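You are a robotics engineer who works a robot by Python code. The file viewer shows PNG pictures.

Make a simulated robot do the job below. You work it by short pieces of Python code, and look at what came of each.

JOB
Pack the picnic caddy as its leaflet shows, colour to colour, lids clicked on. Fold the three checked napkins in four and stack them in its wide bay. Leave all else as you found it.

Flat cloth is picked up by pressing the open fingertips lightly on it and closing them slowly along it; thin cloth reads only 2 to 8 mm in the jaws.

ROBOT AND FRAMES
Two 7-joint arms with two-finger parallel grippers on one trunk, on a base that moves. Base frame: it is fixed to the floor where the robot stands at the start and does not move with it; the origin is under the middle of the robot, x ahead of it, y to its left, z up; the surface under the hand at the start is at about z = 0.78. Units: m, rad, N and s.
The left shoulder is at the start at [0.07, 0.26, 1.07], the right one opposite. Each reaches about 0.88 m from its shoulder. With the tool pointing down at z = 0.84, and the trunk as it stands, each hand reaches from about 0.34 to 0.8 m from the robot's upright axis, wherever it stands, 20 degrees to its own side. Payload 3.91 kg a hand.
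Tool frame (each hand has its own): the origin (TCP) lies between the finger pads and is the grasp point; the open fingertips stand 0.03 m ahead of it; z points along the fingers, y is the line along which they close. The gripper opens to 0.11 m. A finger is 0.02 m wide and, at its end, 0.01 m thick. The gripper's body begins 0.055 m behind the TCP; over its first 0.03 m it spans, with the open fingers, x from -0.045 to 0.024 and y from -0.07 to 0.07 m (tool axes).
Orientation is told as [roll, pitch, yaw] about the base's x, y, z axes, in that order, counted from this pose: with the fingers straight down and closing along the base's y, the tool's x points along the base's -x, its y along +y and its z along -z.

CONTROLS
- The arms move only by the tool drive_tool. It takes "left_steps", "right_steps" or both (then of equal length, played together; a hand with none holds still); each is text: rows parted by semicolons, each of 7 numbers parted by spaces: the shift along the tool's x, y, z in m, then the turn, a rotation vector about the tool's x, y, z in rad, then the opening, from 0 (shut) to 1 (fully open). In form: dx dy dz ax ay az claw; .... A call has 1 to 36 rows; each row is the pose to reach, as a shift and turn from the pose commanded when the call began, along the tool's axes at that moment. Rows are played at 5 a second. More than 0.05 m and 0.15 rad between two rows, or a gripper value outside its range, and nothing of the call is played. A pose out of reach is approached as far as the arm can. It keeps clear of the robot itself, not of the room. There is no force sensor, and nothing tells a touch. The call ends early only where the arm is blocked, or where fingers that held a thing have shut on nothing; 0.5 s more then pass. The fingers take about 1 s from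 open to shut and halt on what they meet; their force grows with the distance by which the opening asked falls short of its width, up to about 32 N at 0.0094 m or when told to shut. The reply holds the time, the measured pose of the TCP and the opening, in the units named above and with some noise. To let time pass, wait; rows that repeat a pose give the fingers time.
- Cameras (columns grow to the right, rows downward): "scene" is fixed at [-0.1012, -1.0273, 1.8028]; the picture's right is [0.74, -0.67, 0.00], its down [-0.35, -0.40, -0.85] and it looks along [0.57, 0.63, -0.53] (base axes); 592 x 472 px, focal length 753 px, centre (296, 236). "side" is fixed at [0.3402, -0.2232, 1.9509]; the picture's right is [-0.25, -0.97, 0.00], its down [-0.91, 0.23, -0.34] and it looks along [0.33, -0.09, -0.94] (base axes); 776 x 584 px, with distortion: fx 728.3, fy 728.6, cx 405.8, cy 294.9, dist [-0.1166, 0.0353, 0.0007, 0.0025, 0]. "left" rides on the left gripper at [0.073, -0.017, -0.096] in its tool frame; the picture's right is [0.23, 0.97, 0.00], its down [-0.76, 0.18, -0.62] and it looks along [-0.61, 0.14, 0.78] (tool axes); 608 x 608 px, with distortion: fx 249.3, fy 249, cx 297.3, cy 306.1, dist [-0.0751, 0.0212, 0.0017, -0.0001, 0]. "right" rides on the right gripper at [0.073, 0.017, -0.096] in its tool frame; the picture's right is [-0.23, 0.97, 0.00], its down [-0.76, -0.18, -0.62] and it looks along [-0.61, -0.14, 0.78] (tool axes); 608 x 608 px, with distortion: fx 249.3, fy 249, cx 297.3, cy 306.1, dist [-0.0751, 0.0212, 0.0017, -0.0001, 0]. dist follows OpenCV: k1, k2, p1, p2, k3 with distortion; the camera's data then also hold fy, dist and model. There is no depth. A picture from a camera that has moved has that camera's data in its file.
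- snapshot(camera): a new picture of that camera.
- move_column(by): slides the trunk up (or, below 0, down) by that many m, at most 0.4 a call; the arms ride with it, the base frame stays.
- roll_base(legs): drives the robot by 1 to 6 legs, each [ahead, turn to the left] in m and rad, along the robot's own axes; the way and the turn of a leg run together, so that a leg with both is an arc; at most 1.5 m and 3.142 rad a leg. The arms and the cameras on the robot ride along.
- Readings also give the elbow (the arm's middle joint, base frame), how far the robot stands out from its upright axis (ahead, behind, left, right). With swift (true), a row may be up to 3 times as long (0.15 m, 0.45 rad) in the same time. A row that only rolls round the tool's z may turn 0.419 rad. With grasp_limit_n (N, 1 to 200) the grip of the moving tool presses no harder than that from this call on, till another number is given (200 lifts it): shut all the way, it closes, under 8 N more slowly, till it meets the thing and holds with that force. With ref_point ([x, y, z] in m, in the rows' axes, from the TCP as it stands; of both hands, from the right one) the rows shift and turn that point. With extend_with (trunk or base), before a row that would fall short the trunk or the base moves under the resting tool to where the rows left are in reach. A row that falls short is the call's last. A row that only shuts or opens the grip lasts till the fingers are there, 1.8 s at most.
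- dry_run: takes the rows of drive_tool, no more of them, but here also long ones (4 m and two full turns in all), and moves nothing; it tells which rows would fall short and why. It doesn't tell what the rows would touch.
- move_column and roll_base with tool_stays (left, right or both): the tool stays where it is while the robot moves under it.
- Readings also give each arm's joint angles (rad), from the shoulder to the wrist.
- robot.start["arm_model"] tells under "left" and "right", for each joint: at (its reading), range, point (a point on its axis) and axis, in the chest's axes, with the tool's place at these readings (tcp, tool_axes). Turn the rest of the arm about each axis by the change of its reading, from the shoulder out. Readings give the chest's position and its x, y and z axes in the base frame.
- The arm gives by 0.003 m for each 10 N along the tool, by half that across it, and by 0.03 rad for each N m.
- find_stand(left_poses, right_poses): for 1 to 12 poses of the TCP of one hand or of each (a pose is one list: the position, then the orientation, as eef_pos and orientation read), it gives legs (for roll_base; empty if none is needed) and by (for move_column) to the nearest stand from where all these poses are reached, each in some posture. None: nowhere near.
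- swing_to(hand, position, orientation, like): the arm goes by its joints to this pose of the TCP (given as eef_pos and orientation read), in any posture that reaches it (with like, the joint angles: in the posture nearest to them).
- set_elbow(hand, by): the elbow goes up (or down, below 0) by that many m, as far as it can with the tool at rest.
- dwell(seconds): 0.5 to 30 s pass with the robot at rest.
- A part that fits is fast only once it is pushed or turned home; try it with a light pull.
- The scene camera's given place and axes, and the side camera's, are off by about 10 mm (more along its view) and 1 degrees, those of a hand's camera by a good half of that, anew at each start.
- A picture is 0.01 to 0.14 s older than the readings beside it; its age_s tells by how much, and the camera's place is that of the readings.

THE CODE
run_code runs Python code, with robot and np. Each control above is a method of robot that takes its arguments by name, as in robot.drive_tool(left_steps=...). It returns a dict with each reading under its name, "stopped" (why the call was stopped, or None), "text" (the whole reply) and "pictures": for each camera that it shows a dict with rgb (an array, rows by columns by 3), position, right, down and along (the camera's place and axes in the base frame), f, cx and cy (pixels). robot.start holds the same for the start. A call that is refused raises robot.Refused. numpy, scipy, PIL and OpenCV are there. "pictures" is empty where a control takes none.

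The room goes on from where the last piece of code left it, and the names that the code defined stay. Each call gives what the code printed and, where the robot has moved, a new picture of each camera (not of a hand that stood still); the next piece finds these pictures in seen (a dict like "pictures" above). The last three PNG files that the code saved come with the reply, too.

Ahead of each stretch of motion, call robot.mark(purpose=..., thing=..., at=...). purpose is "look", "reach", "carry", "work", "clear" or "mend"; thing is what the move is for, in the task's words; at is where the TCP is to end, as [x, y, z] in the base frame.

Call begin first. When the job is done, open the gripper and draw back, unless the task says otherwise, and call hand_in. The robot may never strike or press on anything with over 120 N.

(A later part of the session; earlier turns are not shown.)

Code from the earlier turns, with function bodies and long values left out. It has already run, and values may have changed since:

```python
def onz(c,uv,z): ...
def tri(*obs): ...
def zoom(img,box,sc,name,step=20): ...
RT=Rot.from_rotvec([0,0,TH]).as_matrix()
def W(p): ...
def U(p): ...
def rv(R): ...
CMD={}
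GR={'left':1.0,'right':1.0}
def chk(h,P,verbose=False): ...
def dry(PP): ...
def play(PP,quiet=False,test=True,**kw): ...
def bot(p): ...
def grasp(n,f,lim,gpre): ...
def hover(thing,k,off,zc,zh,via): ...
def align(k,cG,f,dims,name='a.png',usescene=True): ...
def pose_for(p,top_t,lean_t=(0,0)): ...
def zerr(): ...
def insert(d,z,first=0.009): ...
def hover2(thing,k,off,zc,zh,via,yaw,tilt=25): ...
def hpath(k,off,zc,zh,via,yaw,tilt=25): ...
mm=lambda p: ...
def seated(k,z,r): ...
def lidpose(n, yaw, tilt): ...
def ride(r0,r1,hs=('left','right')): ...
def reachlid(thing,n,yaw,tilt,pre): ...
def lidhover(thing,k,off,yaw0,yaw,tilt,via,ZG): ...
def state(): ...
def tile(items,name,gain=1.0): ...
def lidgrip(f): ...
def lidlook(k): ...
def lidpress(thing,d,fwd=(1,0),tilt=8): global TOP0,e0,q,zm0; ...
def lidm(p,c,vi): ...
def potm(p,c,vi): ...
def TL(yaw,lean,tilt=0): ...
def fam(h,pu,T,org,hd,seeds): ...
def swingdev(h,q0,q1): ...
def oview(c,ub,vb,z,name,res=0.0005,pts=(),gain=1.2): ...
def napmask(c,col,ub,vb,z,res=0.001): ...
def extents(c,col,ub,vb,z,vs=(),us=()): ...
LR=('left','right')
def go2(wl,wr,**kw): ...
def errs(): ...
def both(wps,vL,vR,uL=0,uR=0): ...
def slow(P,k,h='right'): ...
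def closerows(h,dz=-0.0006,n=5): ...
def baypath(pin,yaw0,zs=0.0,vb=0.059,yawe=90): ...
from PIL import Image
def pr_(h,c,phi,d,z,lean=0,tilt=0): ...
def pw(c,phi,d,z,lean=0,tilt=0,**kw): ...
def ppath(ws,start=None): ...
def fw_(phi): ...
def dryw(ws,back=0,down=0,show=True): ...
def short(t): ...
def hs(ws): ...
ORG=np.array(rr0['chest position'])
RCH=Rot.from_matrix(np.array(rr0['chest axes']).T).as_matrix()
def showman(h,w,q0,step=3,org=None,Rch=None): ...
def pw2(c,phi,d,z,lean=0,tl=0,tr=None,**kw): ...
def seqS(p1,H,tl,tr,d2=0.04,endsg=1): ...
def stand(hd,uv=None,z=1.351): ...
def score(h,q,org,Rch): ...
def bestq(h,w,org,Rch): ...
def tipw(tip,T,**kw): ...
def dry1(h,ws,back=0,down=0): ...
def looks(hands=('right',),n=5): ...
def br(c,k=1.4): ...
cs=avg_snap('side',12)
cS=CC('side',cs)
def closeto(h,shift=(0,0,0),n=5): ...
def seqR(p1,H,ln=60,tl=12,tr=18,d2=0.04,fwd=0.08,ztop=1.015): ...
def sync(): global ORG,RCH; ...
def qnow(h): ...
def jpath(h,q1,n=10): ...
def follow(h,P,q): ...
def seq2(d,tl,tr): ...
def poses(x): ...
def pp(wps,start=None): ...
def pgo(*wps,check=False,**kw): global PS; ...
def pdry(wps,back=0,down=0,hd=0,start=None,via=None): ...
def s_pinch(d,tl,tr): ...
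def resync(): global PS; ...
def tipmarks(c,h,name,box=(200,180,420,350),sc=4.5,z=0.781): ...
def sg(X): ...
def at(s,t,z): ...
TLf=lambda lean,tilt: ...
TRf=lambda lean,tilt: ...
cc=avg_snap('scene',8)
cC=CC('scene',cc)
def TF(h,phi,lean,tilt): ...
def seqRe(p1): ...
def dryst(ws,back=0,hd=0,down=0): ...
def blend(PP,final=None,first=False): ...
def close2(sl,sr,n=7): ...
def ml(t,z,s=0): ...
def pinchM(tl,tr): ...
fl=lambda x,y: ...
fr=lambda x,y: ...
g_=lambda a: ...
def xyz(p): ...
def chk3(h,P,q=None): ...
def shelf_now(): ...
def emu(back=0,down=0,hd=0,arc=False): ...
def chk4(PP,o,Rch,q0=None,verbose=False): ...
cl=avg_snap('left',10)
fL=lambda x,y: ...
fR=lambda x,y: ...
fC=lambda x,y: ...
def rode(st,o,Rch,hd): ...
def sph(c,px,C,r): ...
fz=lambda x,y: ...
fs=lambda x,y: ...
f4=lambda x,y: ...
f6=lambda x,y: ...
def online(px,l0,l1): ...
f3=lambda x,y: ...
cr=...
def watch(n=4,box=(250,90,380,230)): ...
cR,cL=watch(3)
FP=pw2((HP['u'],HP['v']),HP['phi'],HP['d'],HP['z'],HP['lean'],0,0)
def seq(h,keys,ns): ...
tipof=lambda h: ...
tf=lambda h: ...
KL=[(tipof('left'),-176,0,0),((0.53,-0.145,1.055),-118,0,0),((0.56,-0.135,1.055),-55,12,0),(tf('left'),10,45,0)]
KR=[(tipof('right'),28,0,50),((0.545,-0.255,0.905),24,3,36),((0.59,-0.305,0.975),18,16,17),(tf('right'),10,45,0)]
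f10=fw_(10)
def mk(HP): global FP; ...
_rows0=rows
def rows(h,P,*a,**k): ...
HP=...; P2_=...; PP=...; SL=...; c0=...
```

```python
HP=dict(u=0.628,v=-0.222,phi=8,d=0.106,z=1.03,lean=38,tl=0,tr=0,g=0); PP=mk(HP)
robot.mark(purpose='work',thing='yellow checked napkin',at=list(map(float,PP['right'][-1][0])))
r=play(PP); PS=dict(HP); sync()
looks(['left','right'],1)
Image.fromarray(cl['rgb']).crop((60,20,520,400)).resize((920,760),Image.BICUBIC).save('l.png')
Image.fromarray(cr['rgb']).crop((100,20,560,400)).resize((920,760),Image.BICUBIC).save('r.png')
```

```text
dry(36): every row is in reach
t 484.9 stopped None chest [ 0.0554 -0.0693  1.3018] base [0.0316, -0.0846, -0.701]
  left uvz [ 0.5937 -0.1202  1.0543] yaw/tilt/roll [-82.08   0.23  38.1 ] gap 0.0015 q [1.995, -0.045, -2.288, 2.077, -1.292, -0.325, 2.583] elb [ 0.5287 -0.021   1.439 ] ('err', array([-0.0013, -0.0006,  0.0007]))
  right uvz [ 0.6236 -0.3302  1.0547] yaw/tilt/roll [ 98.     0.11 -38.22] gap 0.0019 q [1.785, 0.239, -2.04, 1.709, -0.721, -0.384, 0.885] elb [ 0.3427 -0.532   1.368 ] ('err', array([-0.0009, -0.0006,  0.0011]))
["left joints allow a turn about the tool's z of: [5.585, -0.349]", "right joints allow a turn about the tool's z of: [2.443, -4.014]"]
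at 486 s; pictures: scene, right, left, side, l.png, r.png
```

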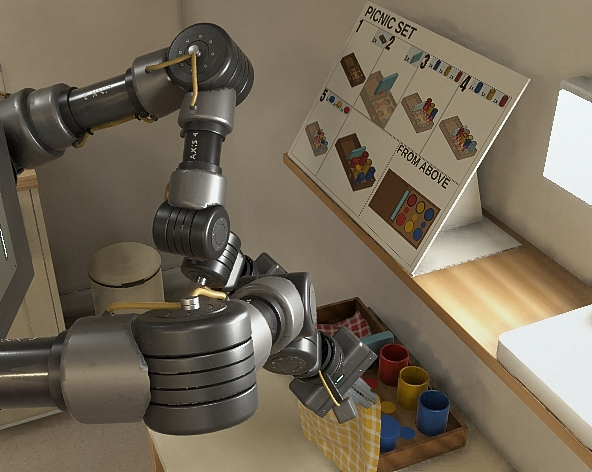

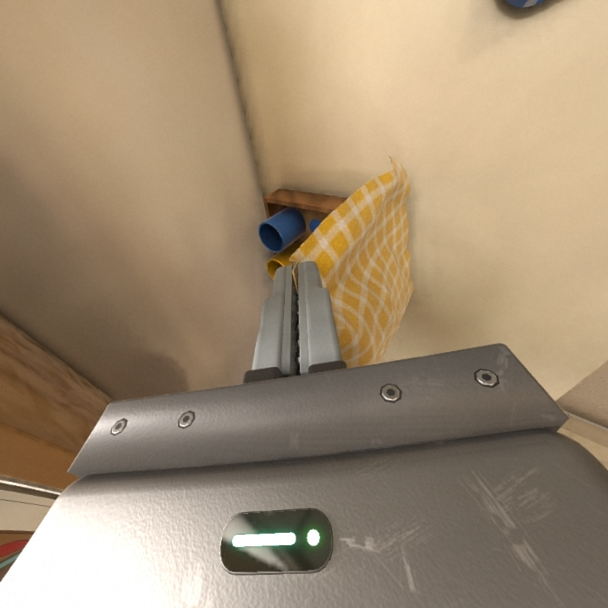

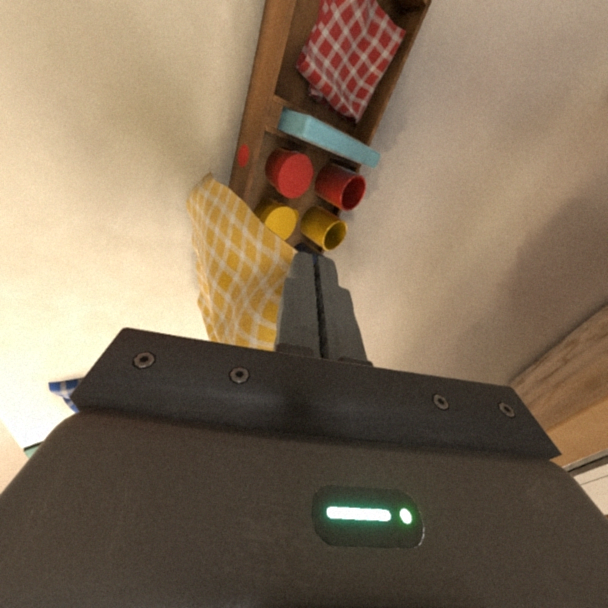

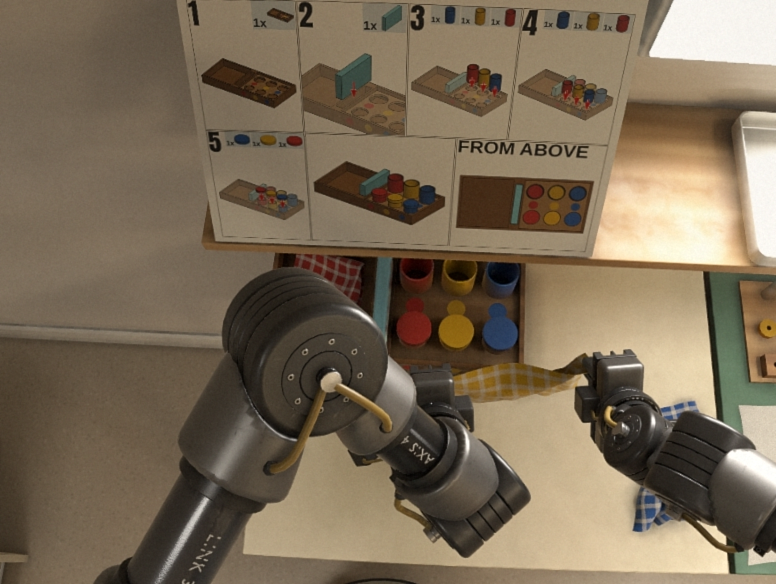

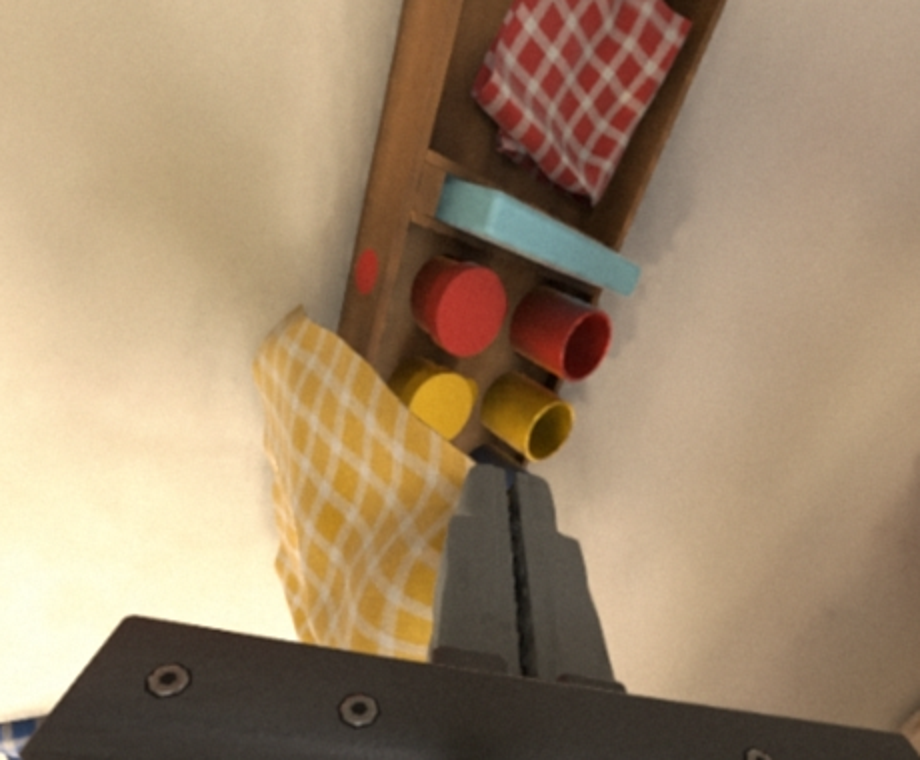

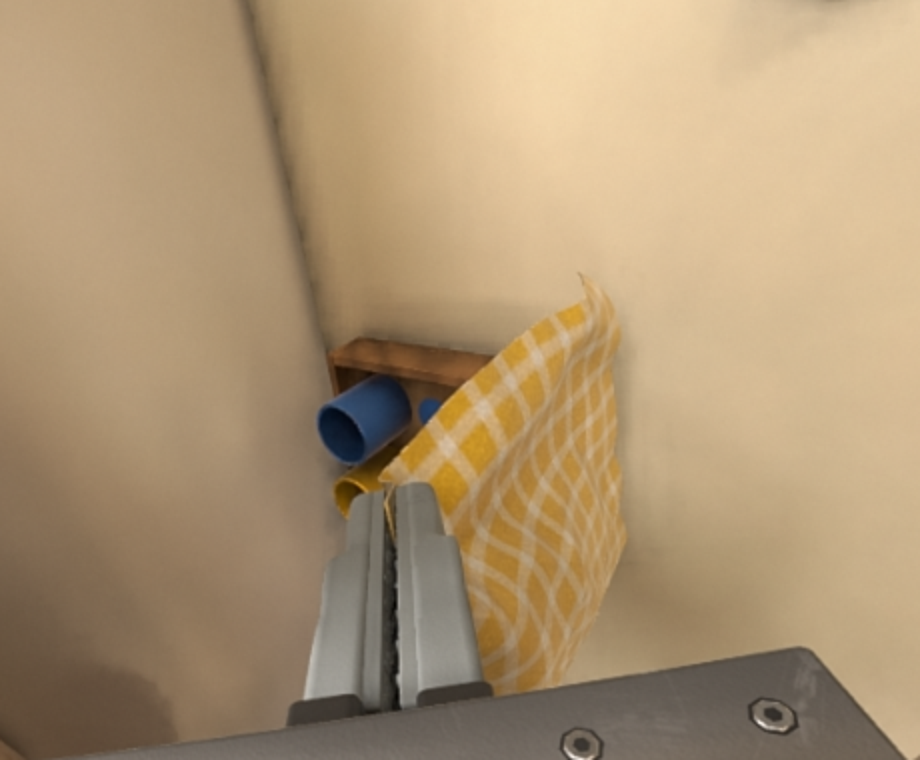

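```python
from PIL import Image
looks(('left','right'),3)
a=Image.fromarray(np.clip(cs['rgb'],0,255).astype(np.uint8)) if isinstance(cs,dict) else None
print(type(cs),type(cS),type(cc),type(cC))
for k,c in (('side',cs),('scene',cc)):
    Image.fromarray(np.clip(c['rgb'],0,255).astype(np.uint8)).save(f'/tmp/{k}.png')
```

```text
<class 'dict'> <class 'dict'> <class 'dict'> <class 'dict'>
at 486 s; pictures: side.png, scene.png
```

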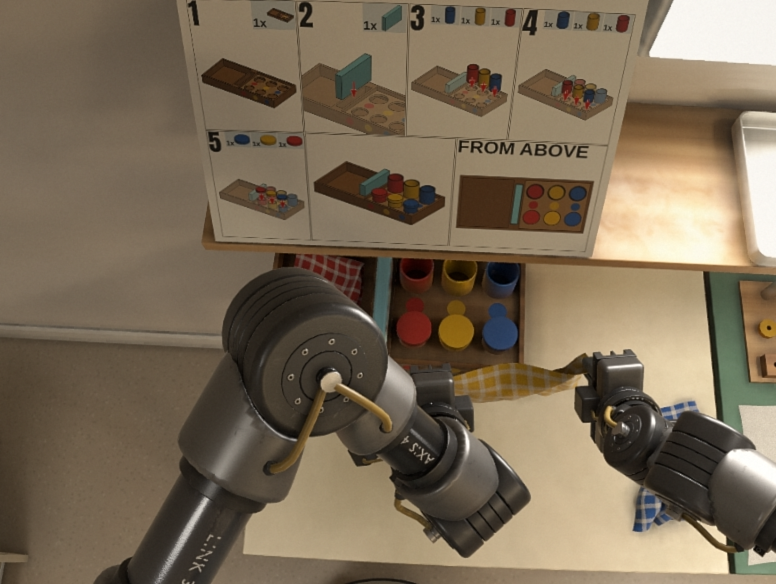

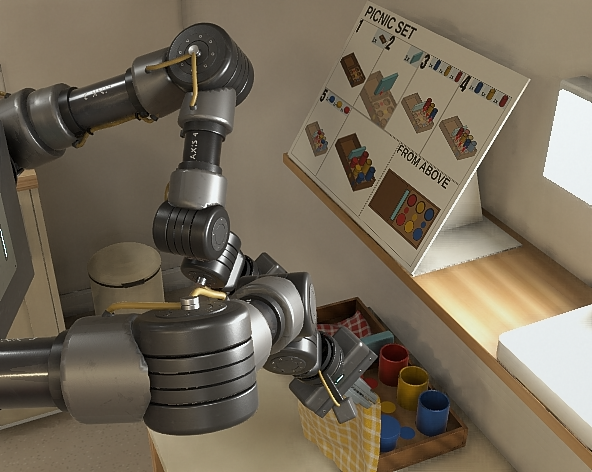

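```python
Image.fromarray(np.clip(np.hstack([cl['rgb'],cr['rgb']]),0,255).astype(np.uint8)).save('/tmp/h.png')
print(tipof('left'),tipof('right'))
```

```text
[ 0.6132 -0.117   1.03  ] [ 0.6428 -0.327   1.03  ]
at 486 s; pictures: h.png
```

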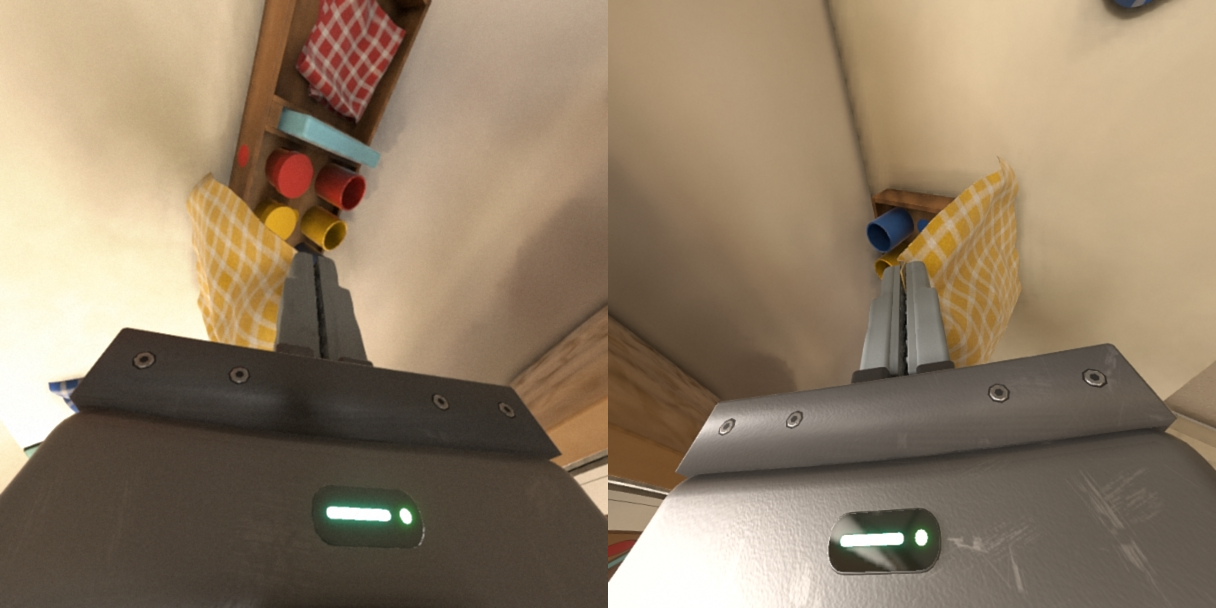

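```python
c0=np.array([PS['u'],PS['v']]); f10=fw_(10)
wps=[dict(c=c0-0.03*f10,z=1.006,lean=38,d=0.108,r=0.4,s=0.02),dict(c=c0-0.10*f10,z=0.973,lean=28,phi=10,r=0.4,s=0.02),dict(c=c0-0.17*f10,z=0.897,lean=10,s=0.02)]
robot.mark(purpose='work',thing='yellow napkin: first fold',at=list(W(np.r_[c0-0.17*f10,0.927])))
r=pgo(*wps,check=True)
looks(('left','right'),4)
oview(cS,(0.38,0.72),(-0.42,-0.02),0.782,'/tmp/o.png',res=0.0005)
Image.fromarray(np.clip(np.hstack([cl['rgb'],cr['rgb']]),0,255).astype(np.uint8)).save('/tmp/h.png')
```

```text
rows 12 bad [] margin 0.20 shelf 0.094 elbow z 1.32
rows 12 bad [] margin 0.43 shelf 0.127 elbow z 1.29
dry(12): every row is in reach
t 488.5 stopped None chest [ 0.0553 -0.0694  1.3024] base [0.0316, -0.0846, -0.701]
  left uvz [ 0.4353 -0.1458  0.9269] yaw/tilt/roll [-79.9    0.29   9.8 ] gap 0.0015 q [1.684, -0.077, -2.194, 2.08, -1.105, -0.278, 2.653] elb [ 0.5445 -0.0431  1.327 ] ('err', array([-0.0014,  0.0002,  0.0004]))
  right uvz [ 0.4733 -0.3595  0.927 ] yaw/tilt/roll [100.12  -0.   -10.2 ] gap 0.0019 q [1.672, 0.257, -2.183, 1.848, -0.88, -0.206, 0.974] elb [ 0.3426 -0.5415  1.322 ] ('err', array([-0.0009, -0.0007,  0.0005]))
["left joints allow a turn about the tool's z of: [5.76, -0.349]", "right joints allow a turn about the tool's z of: [2.094, -4.014]"]
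at 489 s; pictures: scene, right, left, side, o.png, h.png
```

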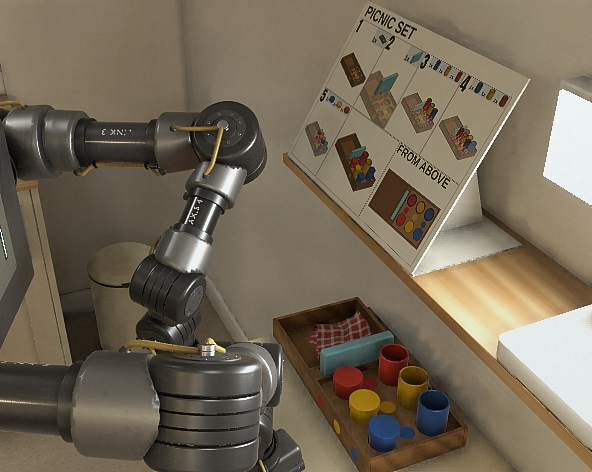

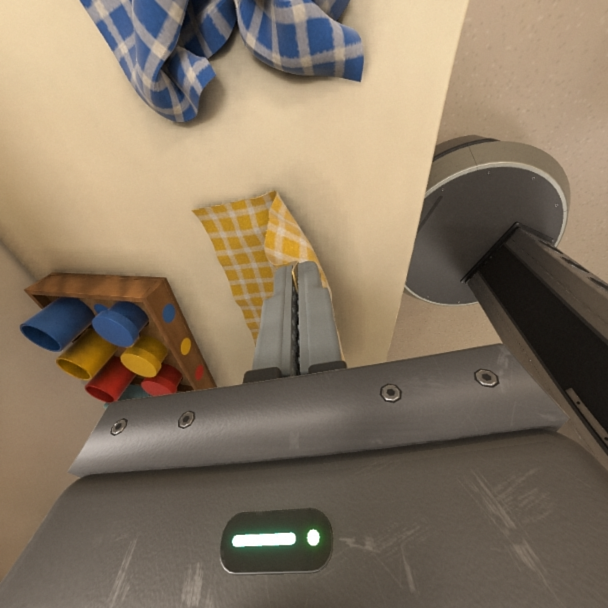

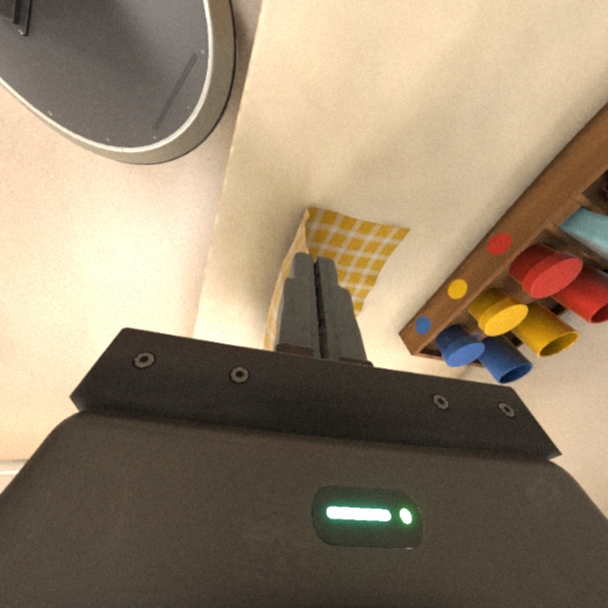

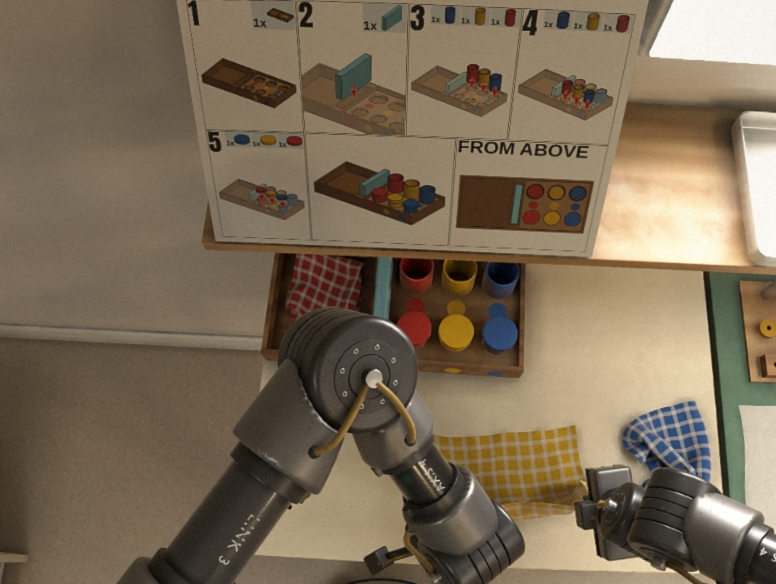

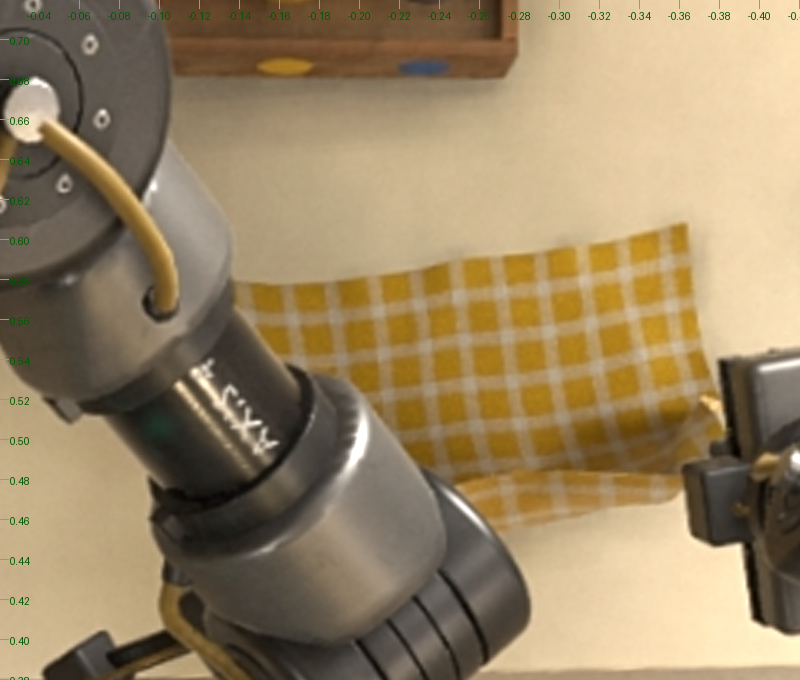

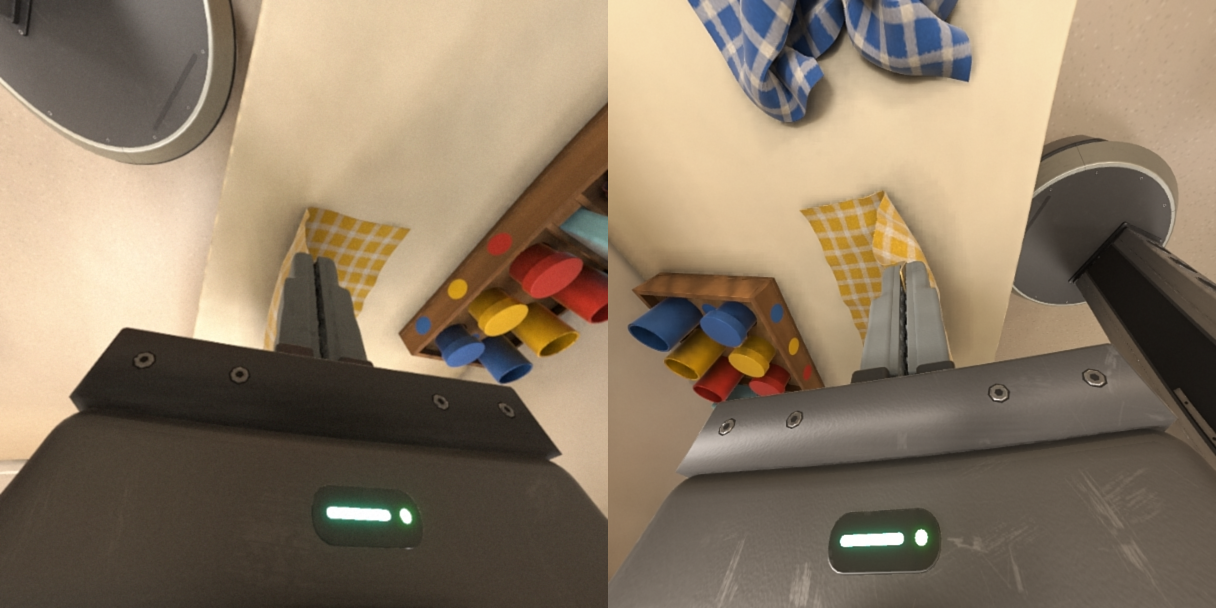

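```python
zoom(cl['rgb'],(260,170,440,350),5,'/tmp/zl.png'); zoom(cr['rgb'],(170,160,350,340),5,'/tmp/zr.png')
for nm,c,px in (('L far',cL,(410,229)),('L bend',cL,(310,207)),('R far',cR,(192,210)),('R bend',cR,(276,190)),('R far side',cS,(576,425))):
    print(nm,onz(c,px,0.782))
```

```text
L far [ 0.5086 -0.2993  0.782 ]
L bend [ 0.3935 -0.2794  0.782 ]
R far [ 0.4662 -0.5345  0.782 ]
R bend [ 0.3734 -0.5218  0.782 ]
R far side [ 0.4621 -0.5385  0.782 ]
at 489 s; pictures: zl.png, zr.png
```

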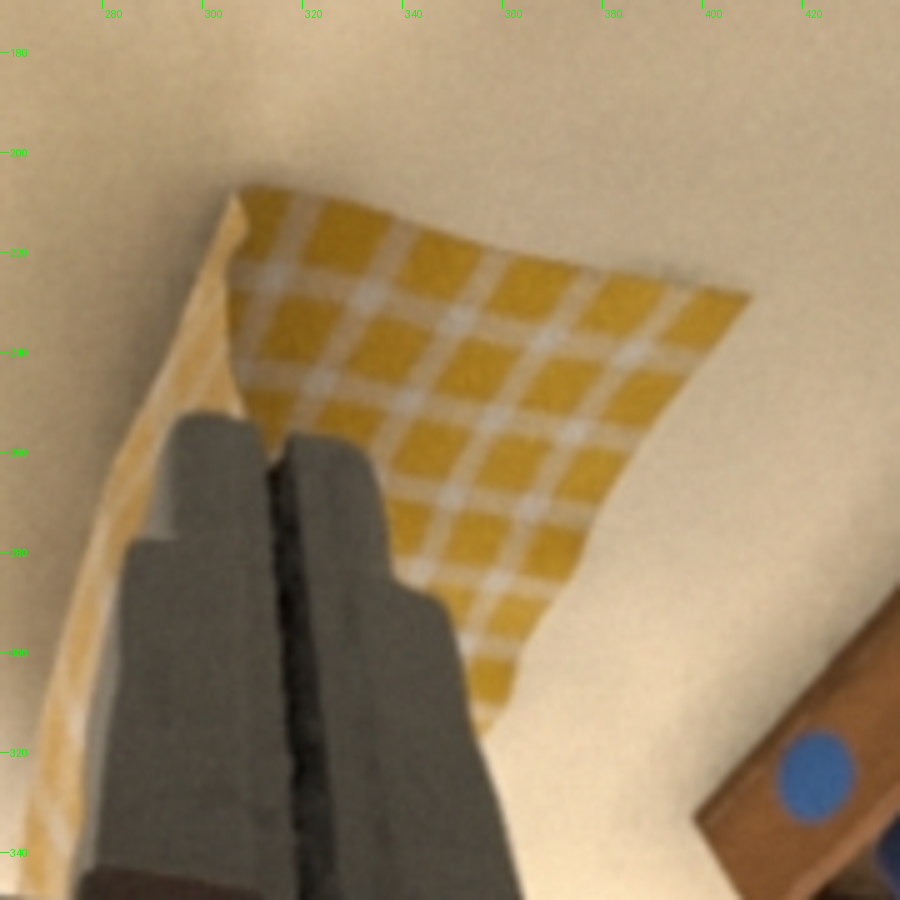

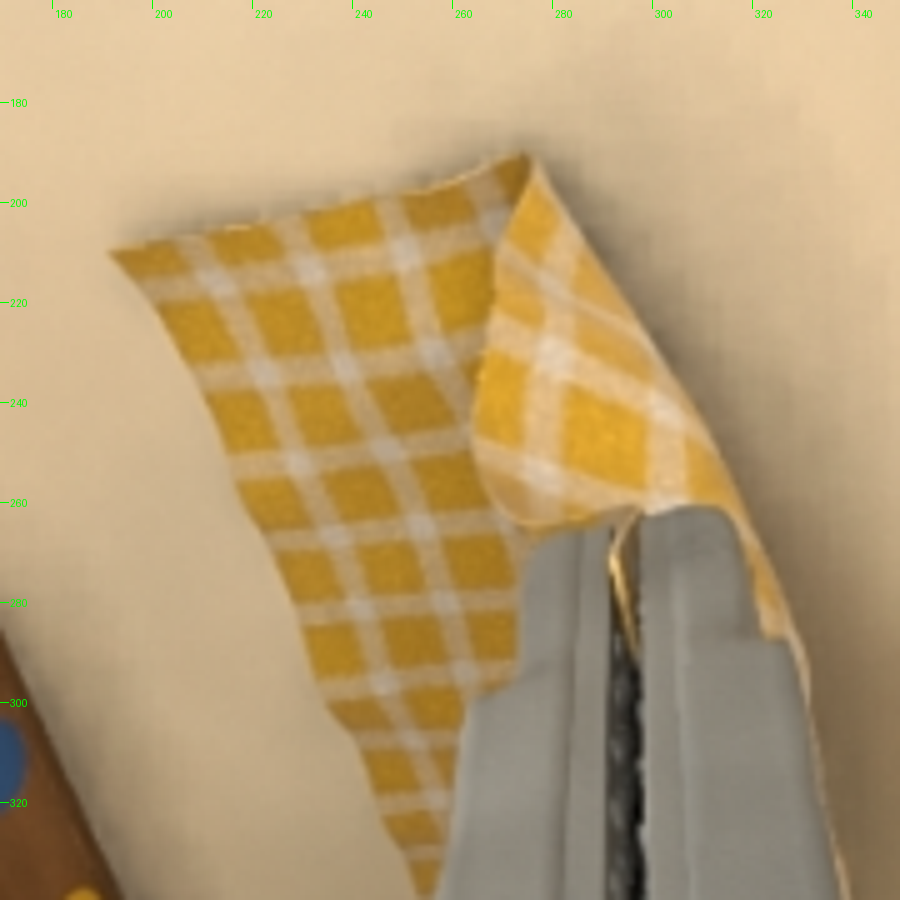

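```python
A=U(onz(cL,(410,228),0.783)); B=U(onz(cR,(191,209.5),0.785)); B2=U(onz(cS,(576,425),0.785))
print(A,B,B2,np.linalg.norm(A-B))
print(tri((cR,(191,209.5)),(cS,(576,425))))
print(U(onz(cL,(307,207),0.786)),U(onz(cR,(275,190),0.79)))
e=A-B; print('phi',np.degrees(np.arctan2(-e[0],e[1])))
print(PS, tipof('left'),tipof('right'))
oview(cL,(0.40,0.66),(-0.40,-0.06),0.782,'/tmp/ol.png',res=0.0005,pts=[A,B]);oview(cR,(0.40,0.66),(-0.42,-0.08),0.782,'/tmp/or.png',res=0.0005,pts=[A,B])
```

```text
[ 0.5755 -0.1221  0.783 ] [ 0.6102 -0.3614  0.785 ] [ 0.608  -0.3642  0.785 ] 0.24176124131431617
(array([ 0.4612, -0.5363,  0.7899]), [0.0001, 0.0001])
[ 0.4577 -0.1408  0.786 ] [ 0.518  -0.3792  0.79  ]
phi 8.241685560975561
{'u': np.float64(0.4605826819879246), 'v': np.float64(-0.2515201902033782), 'phi': 10, 'd': 0.108, 'z': 0.897, 'lean': 10, 'tl': 0, 'tr': 0, 'g': 0} [ 0.4418 -0.1452  0.897 ] [ 0.4793 -0.3579  0.897 ]
at 489 s; pictures: ol.png, or.png
```

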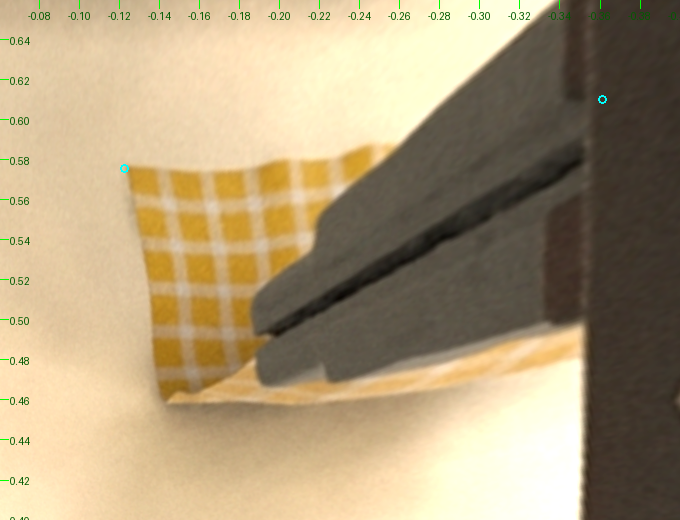

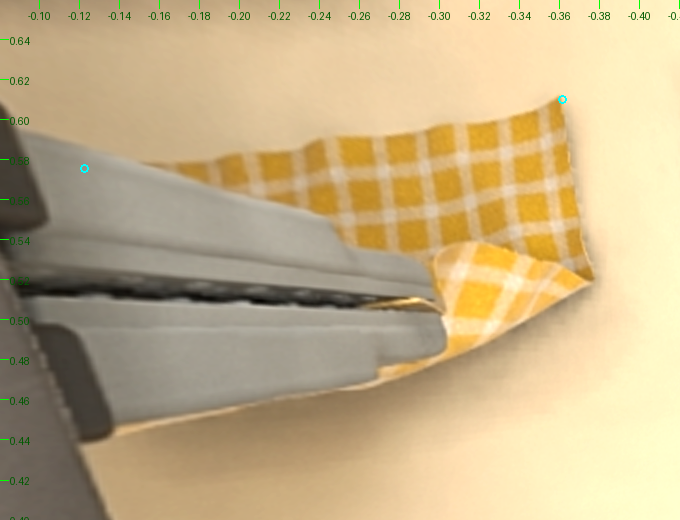

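```python
f9=fw_(8.5); M=np.array([0.5922,-0.2423]); E=M-0.039*f9; K=E-0.094*f9
print(K,E)
wps=[dict(c=K+0.012*f9,z=0.876,lean=6,phi=8.5,d=0.110,r=0.4,s=0.015),dict(c=K+0.066*f9,z=0.843,lean=0,d=0.111,r=0.4,s=0.015),dict(c=E,z=0.794,lean=-6,s=0.012)]
robot.mark(purpose='work',thing='yellow napkin: first fold',at=list(W(np.r_[E,0.824])))
r=pgo(*wps,check=True)
looks(('left','right'),4)
oview(cS,(0.38,0.72),(-0.42,-0.02),0.782,'/tmp/o.png',res=0.0005)
oview(cL,(0.42,0.66),(-0.34,-0.06),0.784,'/tmp/ol.png',res=0.0004,pts=[A,B]);oview(cR,(0.42,0.66),(-0.42,-0.14),0.784,'/tmp/or.png',res=0.0004,pts=[A,B])
```

```text
[ 0.4607 -0.262 ] [ 0.5536 -0.2481]
rows 12 bad [] margin 0.33 shelf 0.062 elbow z 1.21
rows 12 bad [] margin 0.22 shelf 0.094 elbow z 1.19
dry(12): every row is in reach
t 491.5 stopped None chest [ 0.0557 -0.069   1.3016] base [0.0316, -0.0846, -0.701]
  left uvz [ 0.5397 -0.1379  0.8243] yaw/tilt/roll [-81.39   0.11  -6.07] gap 0.0015 q [1.429, 0.192, -2.175, 1.515, -0.902, -0.005, 1.859] elb [0.5778 0.0533 1.231 ] ('err', array([-0.0006, -0.0001,  0.0005]))
  right uvz [ 0.5734 -0.3566  0.8243] yaw/tilt/roll [98.63  0.17  5.79] gap 0.0019 q [1.342, -0.171, -2.243, 0.66, -1.073, 0.372, 0.447] elb [ 0.386  -0.3868  1.2   ] ('err', array([0.0002, 0.0008, 0.0005]))
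["left joints allow a turn about the tool's z of: [5.061, -1.396]", "right joints allow a turn about the tool's z of: [3.316, -3.665]"]
at 492 s; pictures: scene, right, left, side, o.png, ol.png, or.png
```

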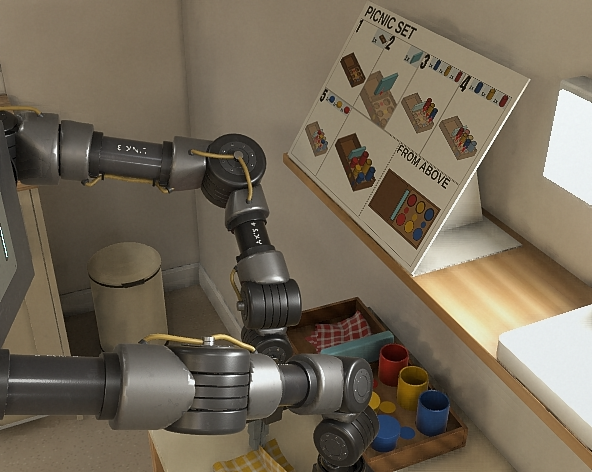

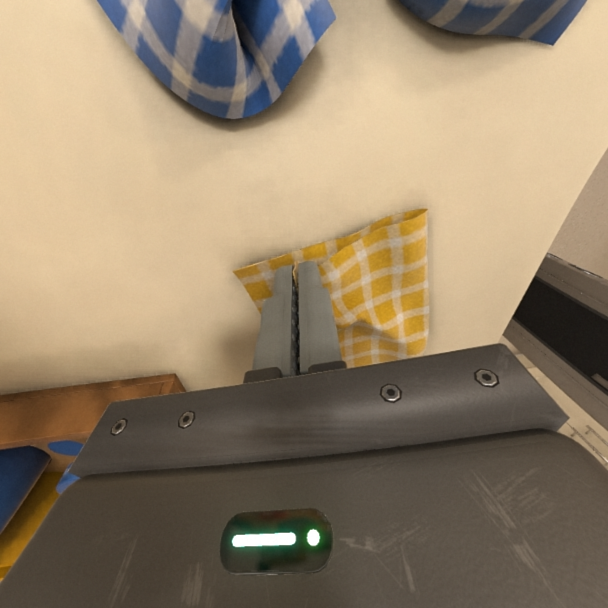

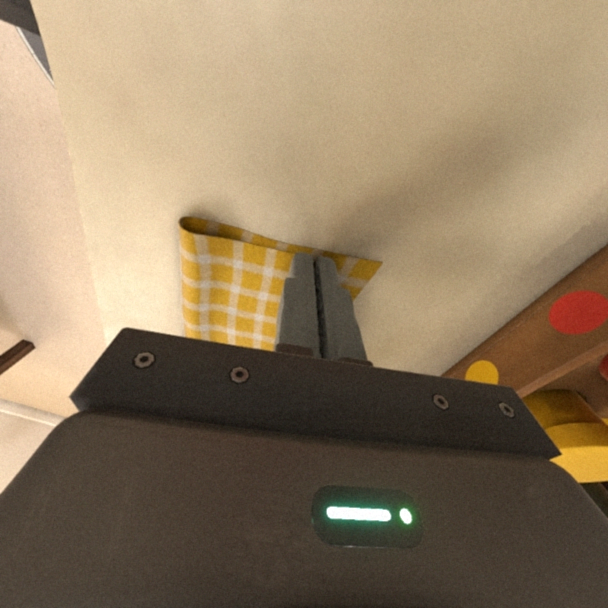

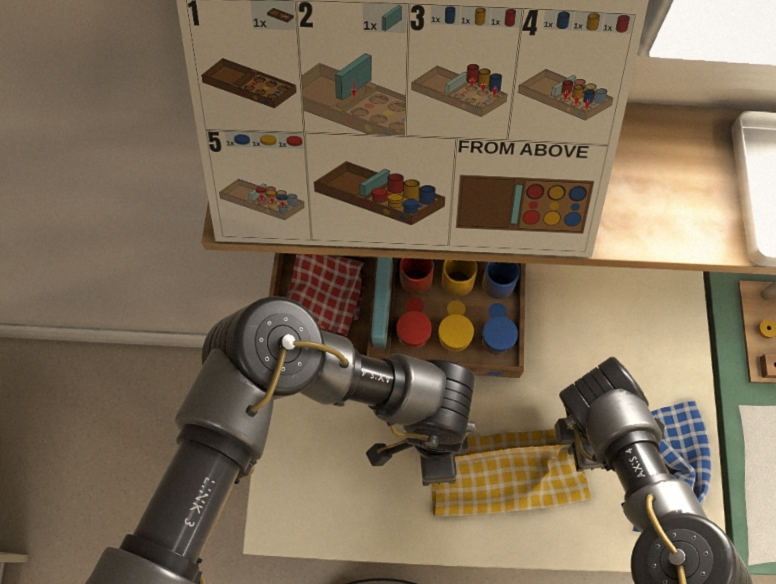

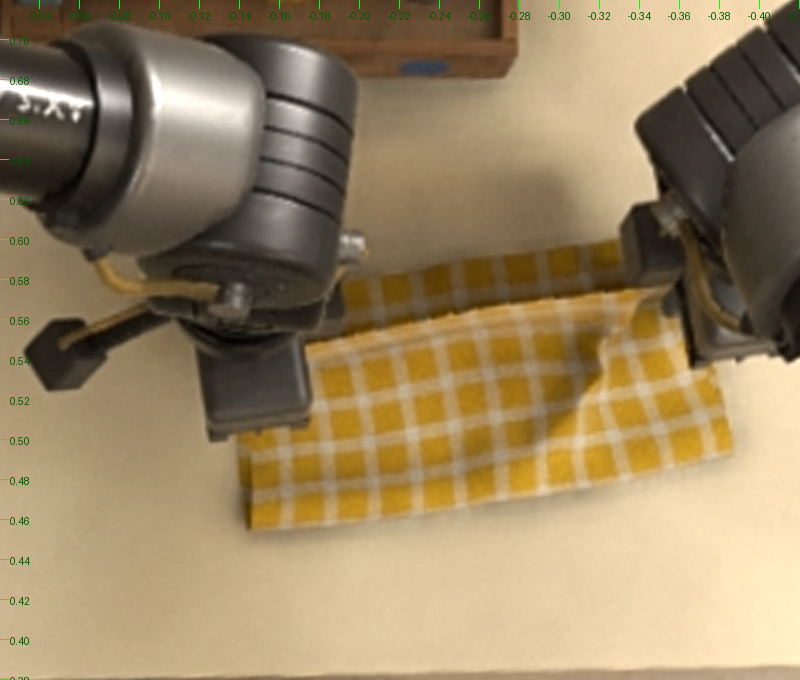

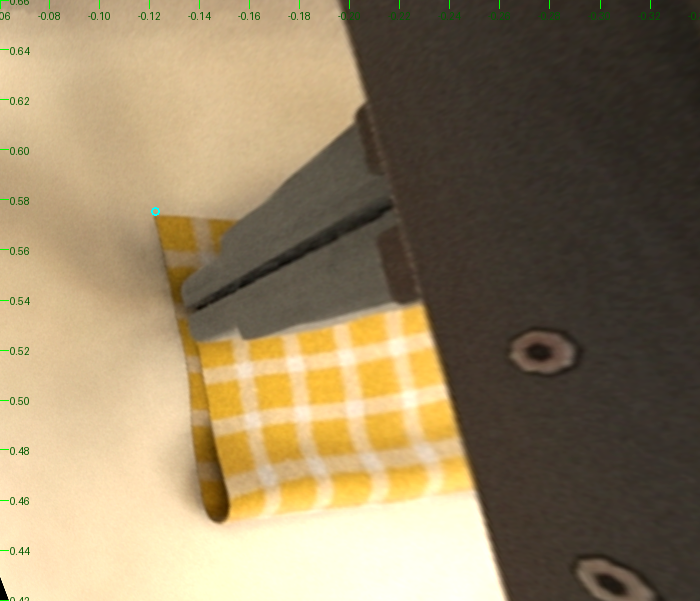

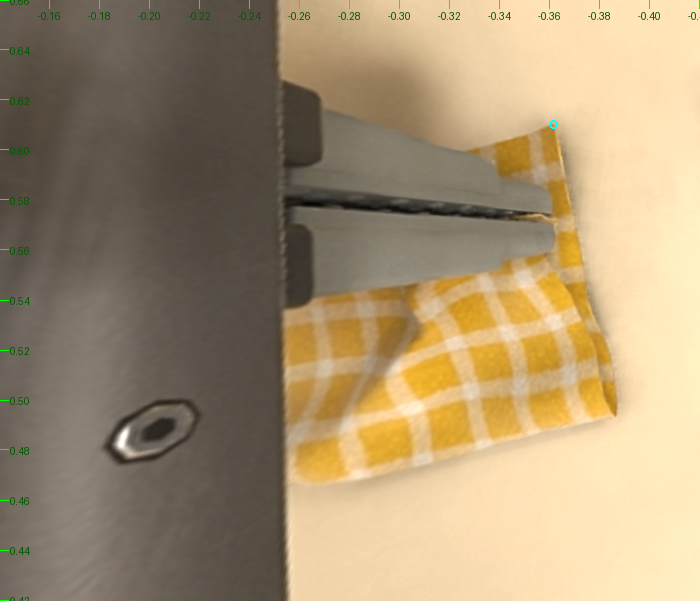

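```python
robot.mark(purpose='clear',thing='yellow napkin',at=list(W(np.r_[E+0.012*f9,0.88])))
r=pgo(dict(c=E+0.004*f9,g=0.028,z=0.795,n=4),dict(c=E+0.013*f9,z=0.812,g=0.034,s=0.01,r=0.4),dict(z=0.85,g=0.05,lean=0,s=0.025))
looks(('left','right'),4)
oview(cS,(0.38,0.72),(-0.42,-0.02),0.782,'/tmp/o.png',res=0.0005)
oview(cL,(0.42,0.66),(-0.34,-0.06),0.784,'/tmp/ol.png',res=0.0004,pts=[A,B]);oview(cR,(0.42,0.66),(-0.42,-0.14),0.784,'/tmp/or.png',res=0.0004,pts=[A,B])
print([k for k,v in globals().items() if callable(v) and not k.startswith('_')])
```

```text
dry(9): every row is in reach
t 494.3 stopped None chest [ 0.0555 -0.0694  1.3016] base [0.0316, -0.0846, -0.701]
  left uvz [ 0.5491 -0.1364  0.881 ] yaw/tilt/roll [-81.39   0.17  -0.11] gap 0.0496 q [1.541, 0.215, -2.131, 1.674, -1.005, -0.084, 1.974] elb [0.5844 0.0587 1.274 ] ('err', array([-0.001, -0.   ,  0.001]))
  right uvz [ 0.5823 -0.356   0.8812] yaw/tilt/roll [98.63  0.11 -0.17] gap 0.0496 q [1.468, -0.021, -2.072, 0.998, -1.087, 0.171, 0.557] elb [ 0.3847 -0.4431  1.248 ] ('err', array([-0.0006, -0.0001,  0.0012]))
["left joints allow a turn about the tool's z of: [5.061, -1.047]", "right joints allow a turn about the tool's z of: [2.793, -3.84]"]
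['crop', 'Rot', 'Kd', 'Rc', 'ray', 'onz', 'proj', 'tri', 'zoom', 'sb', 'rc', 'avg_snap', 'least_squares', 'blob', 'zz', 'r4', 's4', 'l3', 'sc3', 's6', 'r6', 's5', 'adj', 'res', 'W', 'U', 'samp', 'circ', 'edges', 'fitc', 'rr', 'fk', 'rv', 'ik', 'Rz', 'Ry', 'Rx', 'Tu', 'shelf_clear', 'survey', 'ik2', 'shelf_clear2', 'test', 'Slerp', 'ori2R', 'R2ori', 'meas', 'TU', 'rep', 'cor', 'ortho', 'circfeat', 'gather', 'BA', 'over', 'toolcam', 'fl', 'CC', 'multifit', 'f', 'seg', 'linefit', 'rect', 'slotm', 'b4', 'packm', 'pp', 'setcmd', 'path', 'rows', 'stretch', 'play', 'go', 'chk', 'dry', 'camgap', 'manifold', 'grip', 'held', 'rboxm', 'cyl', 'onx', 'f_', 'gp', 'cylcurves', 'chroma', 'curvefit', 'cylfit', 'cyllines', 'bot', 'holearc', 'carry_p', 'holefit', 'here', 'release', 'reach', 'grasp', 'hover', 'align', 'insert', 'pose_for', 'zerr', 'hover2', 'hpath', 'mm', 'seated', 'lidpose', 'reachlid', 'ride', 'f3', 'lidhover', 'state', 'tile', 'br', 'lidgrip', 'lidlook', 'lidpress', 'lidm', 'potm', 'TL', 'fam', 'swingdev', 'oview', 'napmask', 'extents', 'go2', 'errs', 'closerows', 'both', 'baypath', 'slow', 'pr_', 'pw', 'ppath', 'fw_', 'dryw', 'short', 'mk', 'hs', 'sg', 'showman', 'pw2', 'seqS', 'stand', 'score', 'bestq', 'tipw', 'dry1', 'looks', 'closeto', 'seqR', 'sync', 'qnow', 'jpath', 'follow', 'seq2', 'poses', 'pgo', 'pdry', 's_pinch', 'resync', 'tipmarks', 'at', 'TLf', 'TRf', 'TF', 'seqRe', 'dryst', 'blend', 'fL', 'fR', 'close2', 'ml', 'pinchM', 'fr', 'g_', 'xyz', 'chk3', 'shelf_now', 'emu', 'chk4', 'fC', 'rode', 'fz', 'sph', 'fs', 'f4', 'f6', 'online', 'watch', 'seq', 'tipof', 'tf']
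at 494 s; pictures: scene, right, left, side, o.png, ol.png, or.png
```

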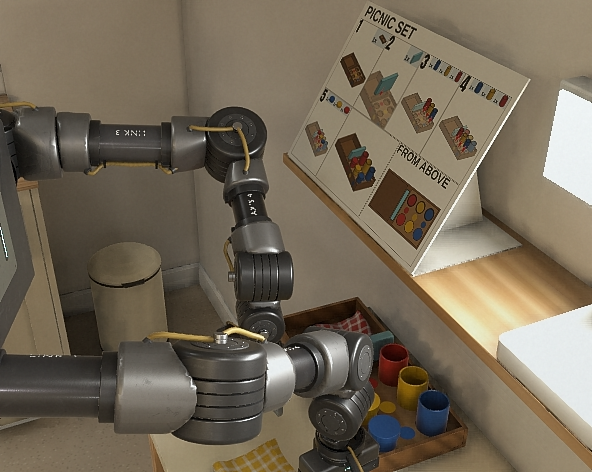

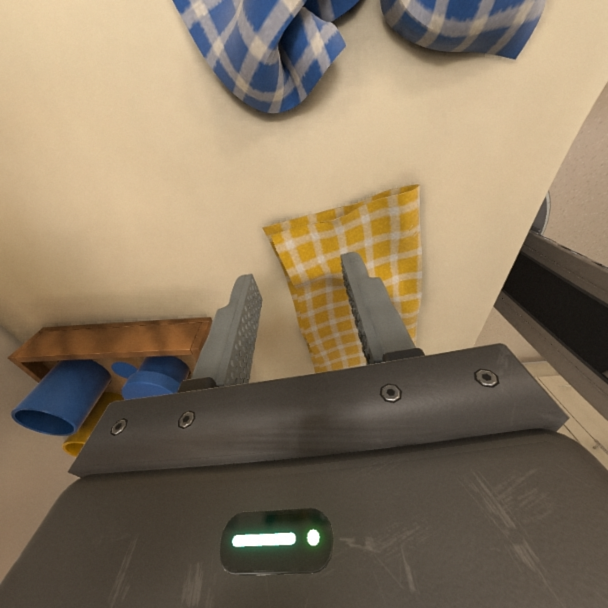

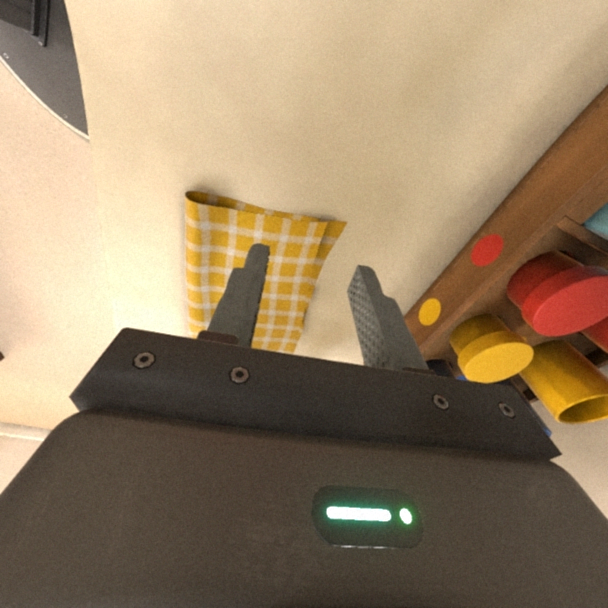

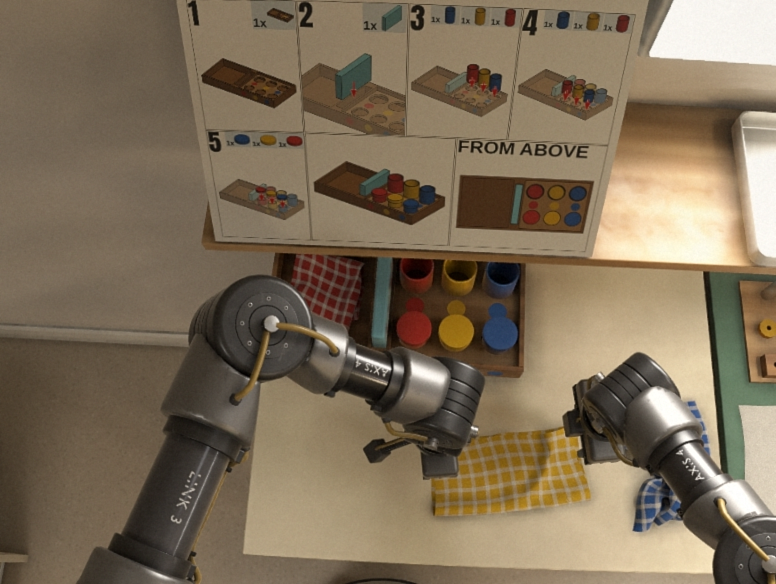

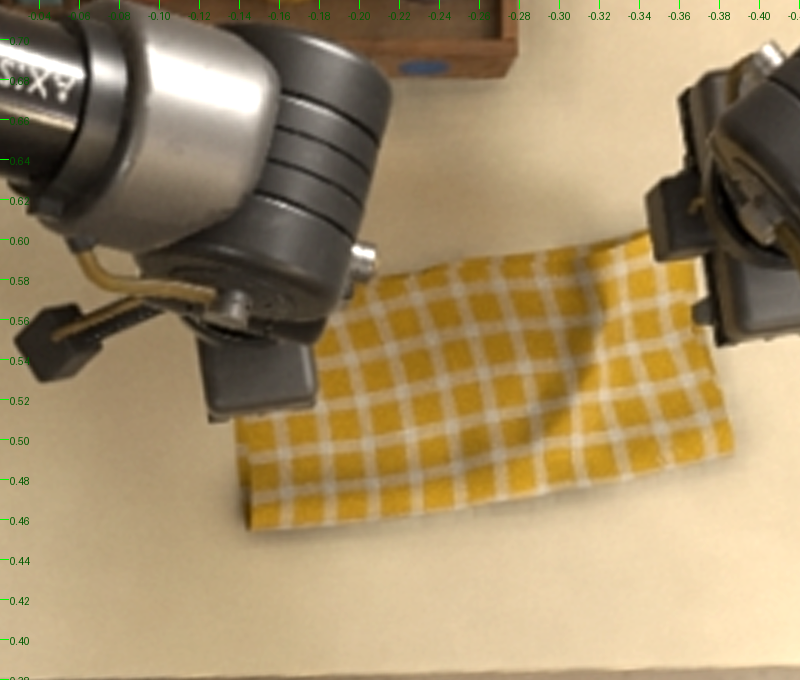

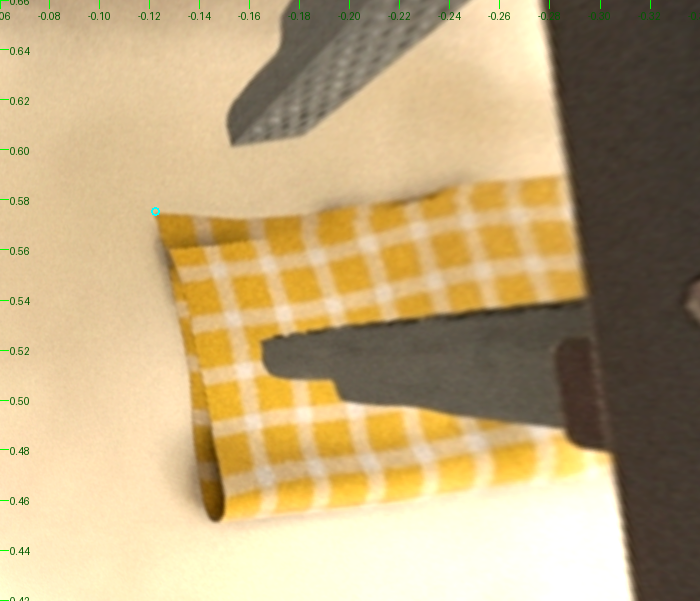

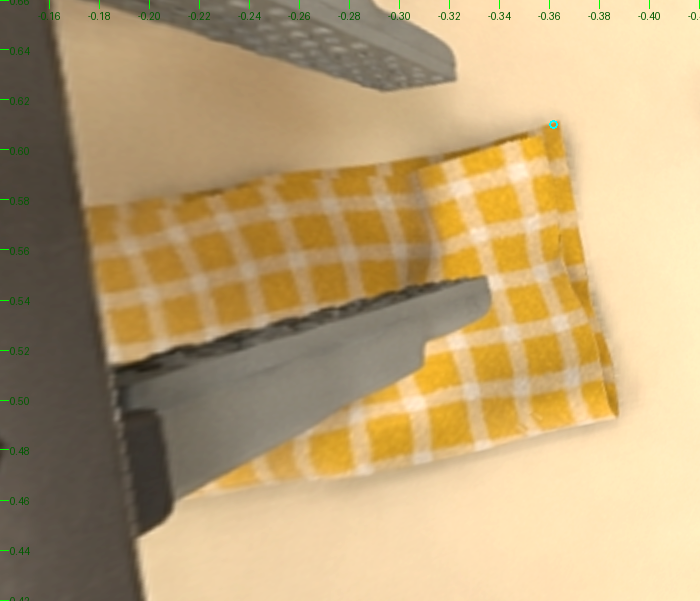

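```python
looks(('left','right'),8)
oview(cS,(0.54,0.63),(-0.32,-0.18),0.783,'/tmp/o.png',res=0.00016)
oview(cL,(0.54,0.63),(-0.30,-0.16),0.783,'/tmp/ol.png',res=0.00016);oview(cR,(0.54,0.63),(-0.32,-0.18),0.783,'/tmp/or.png',res=0.00016)
```

```text
at 494 s; pictures: o.png, ol.png, or.png
```

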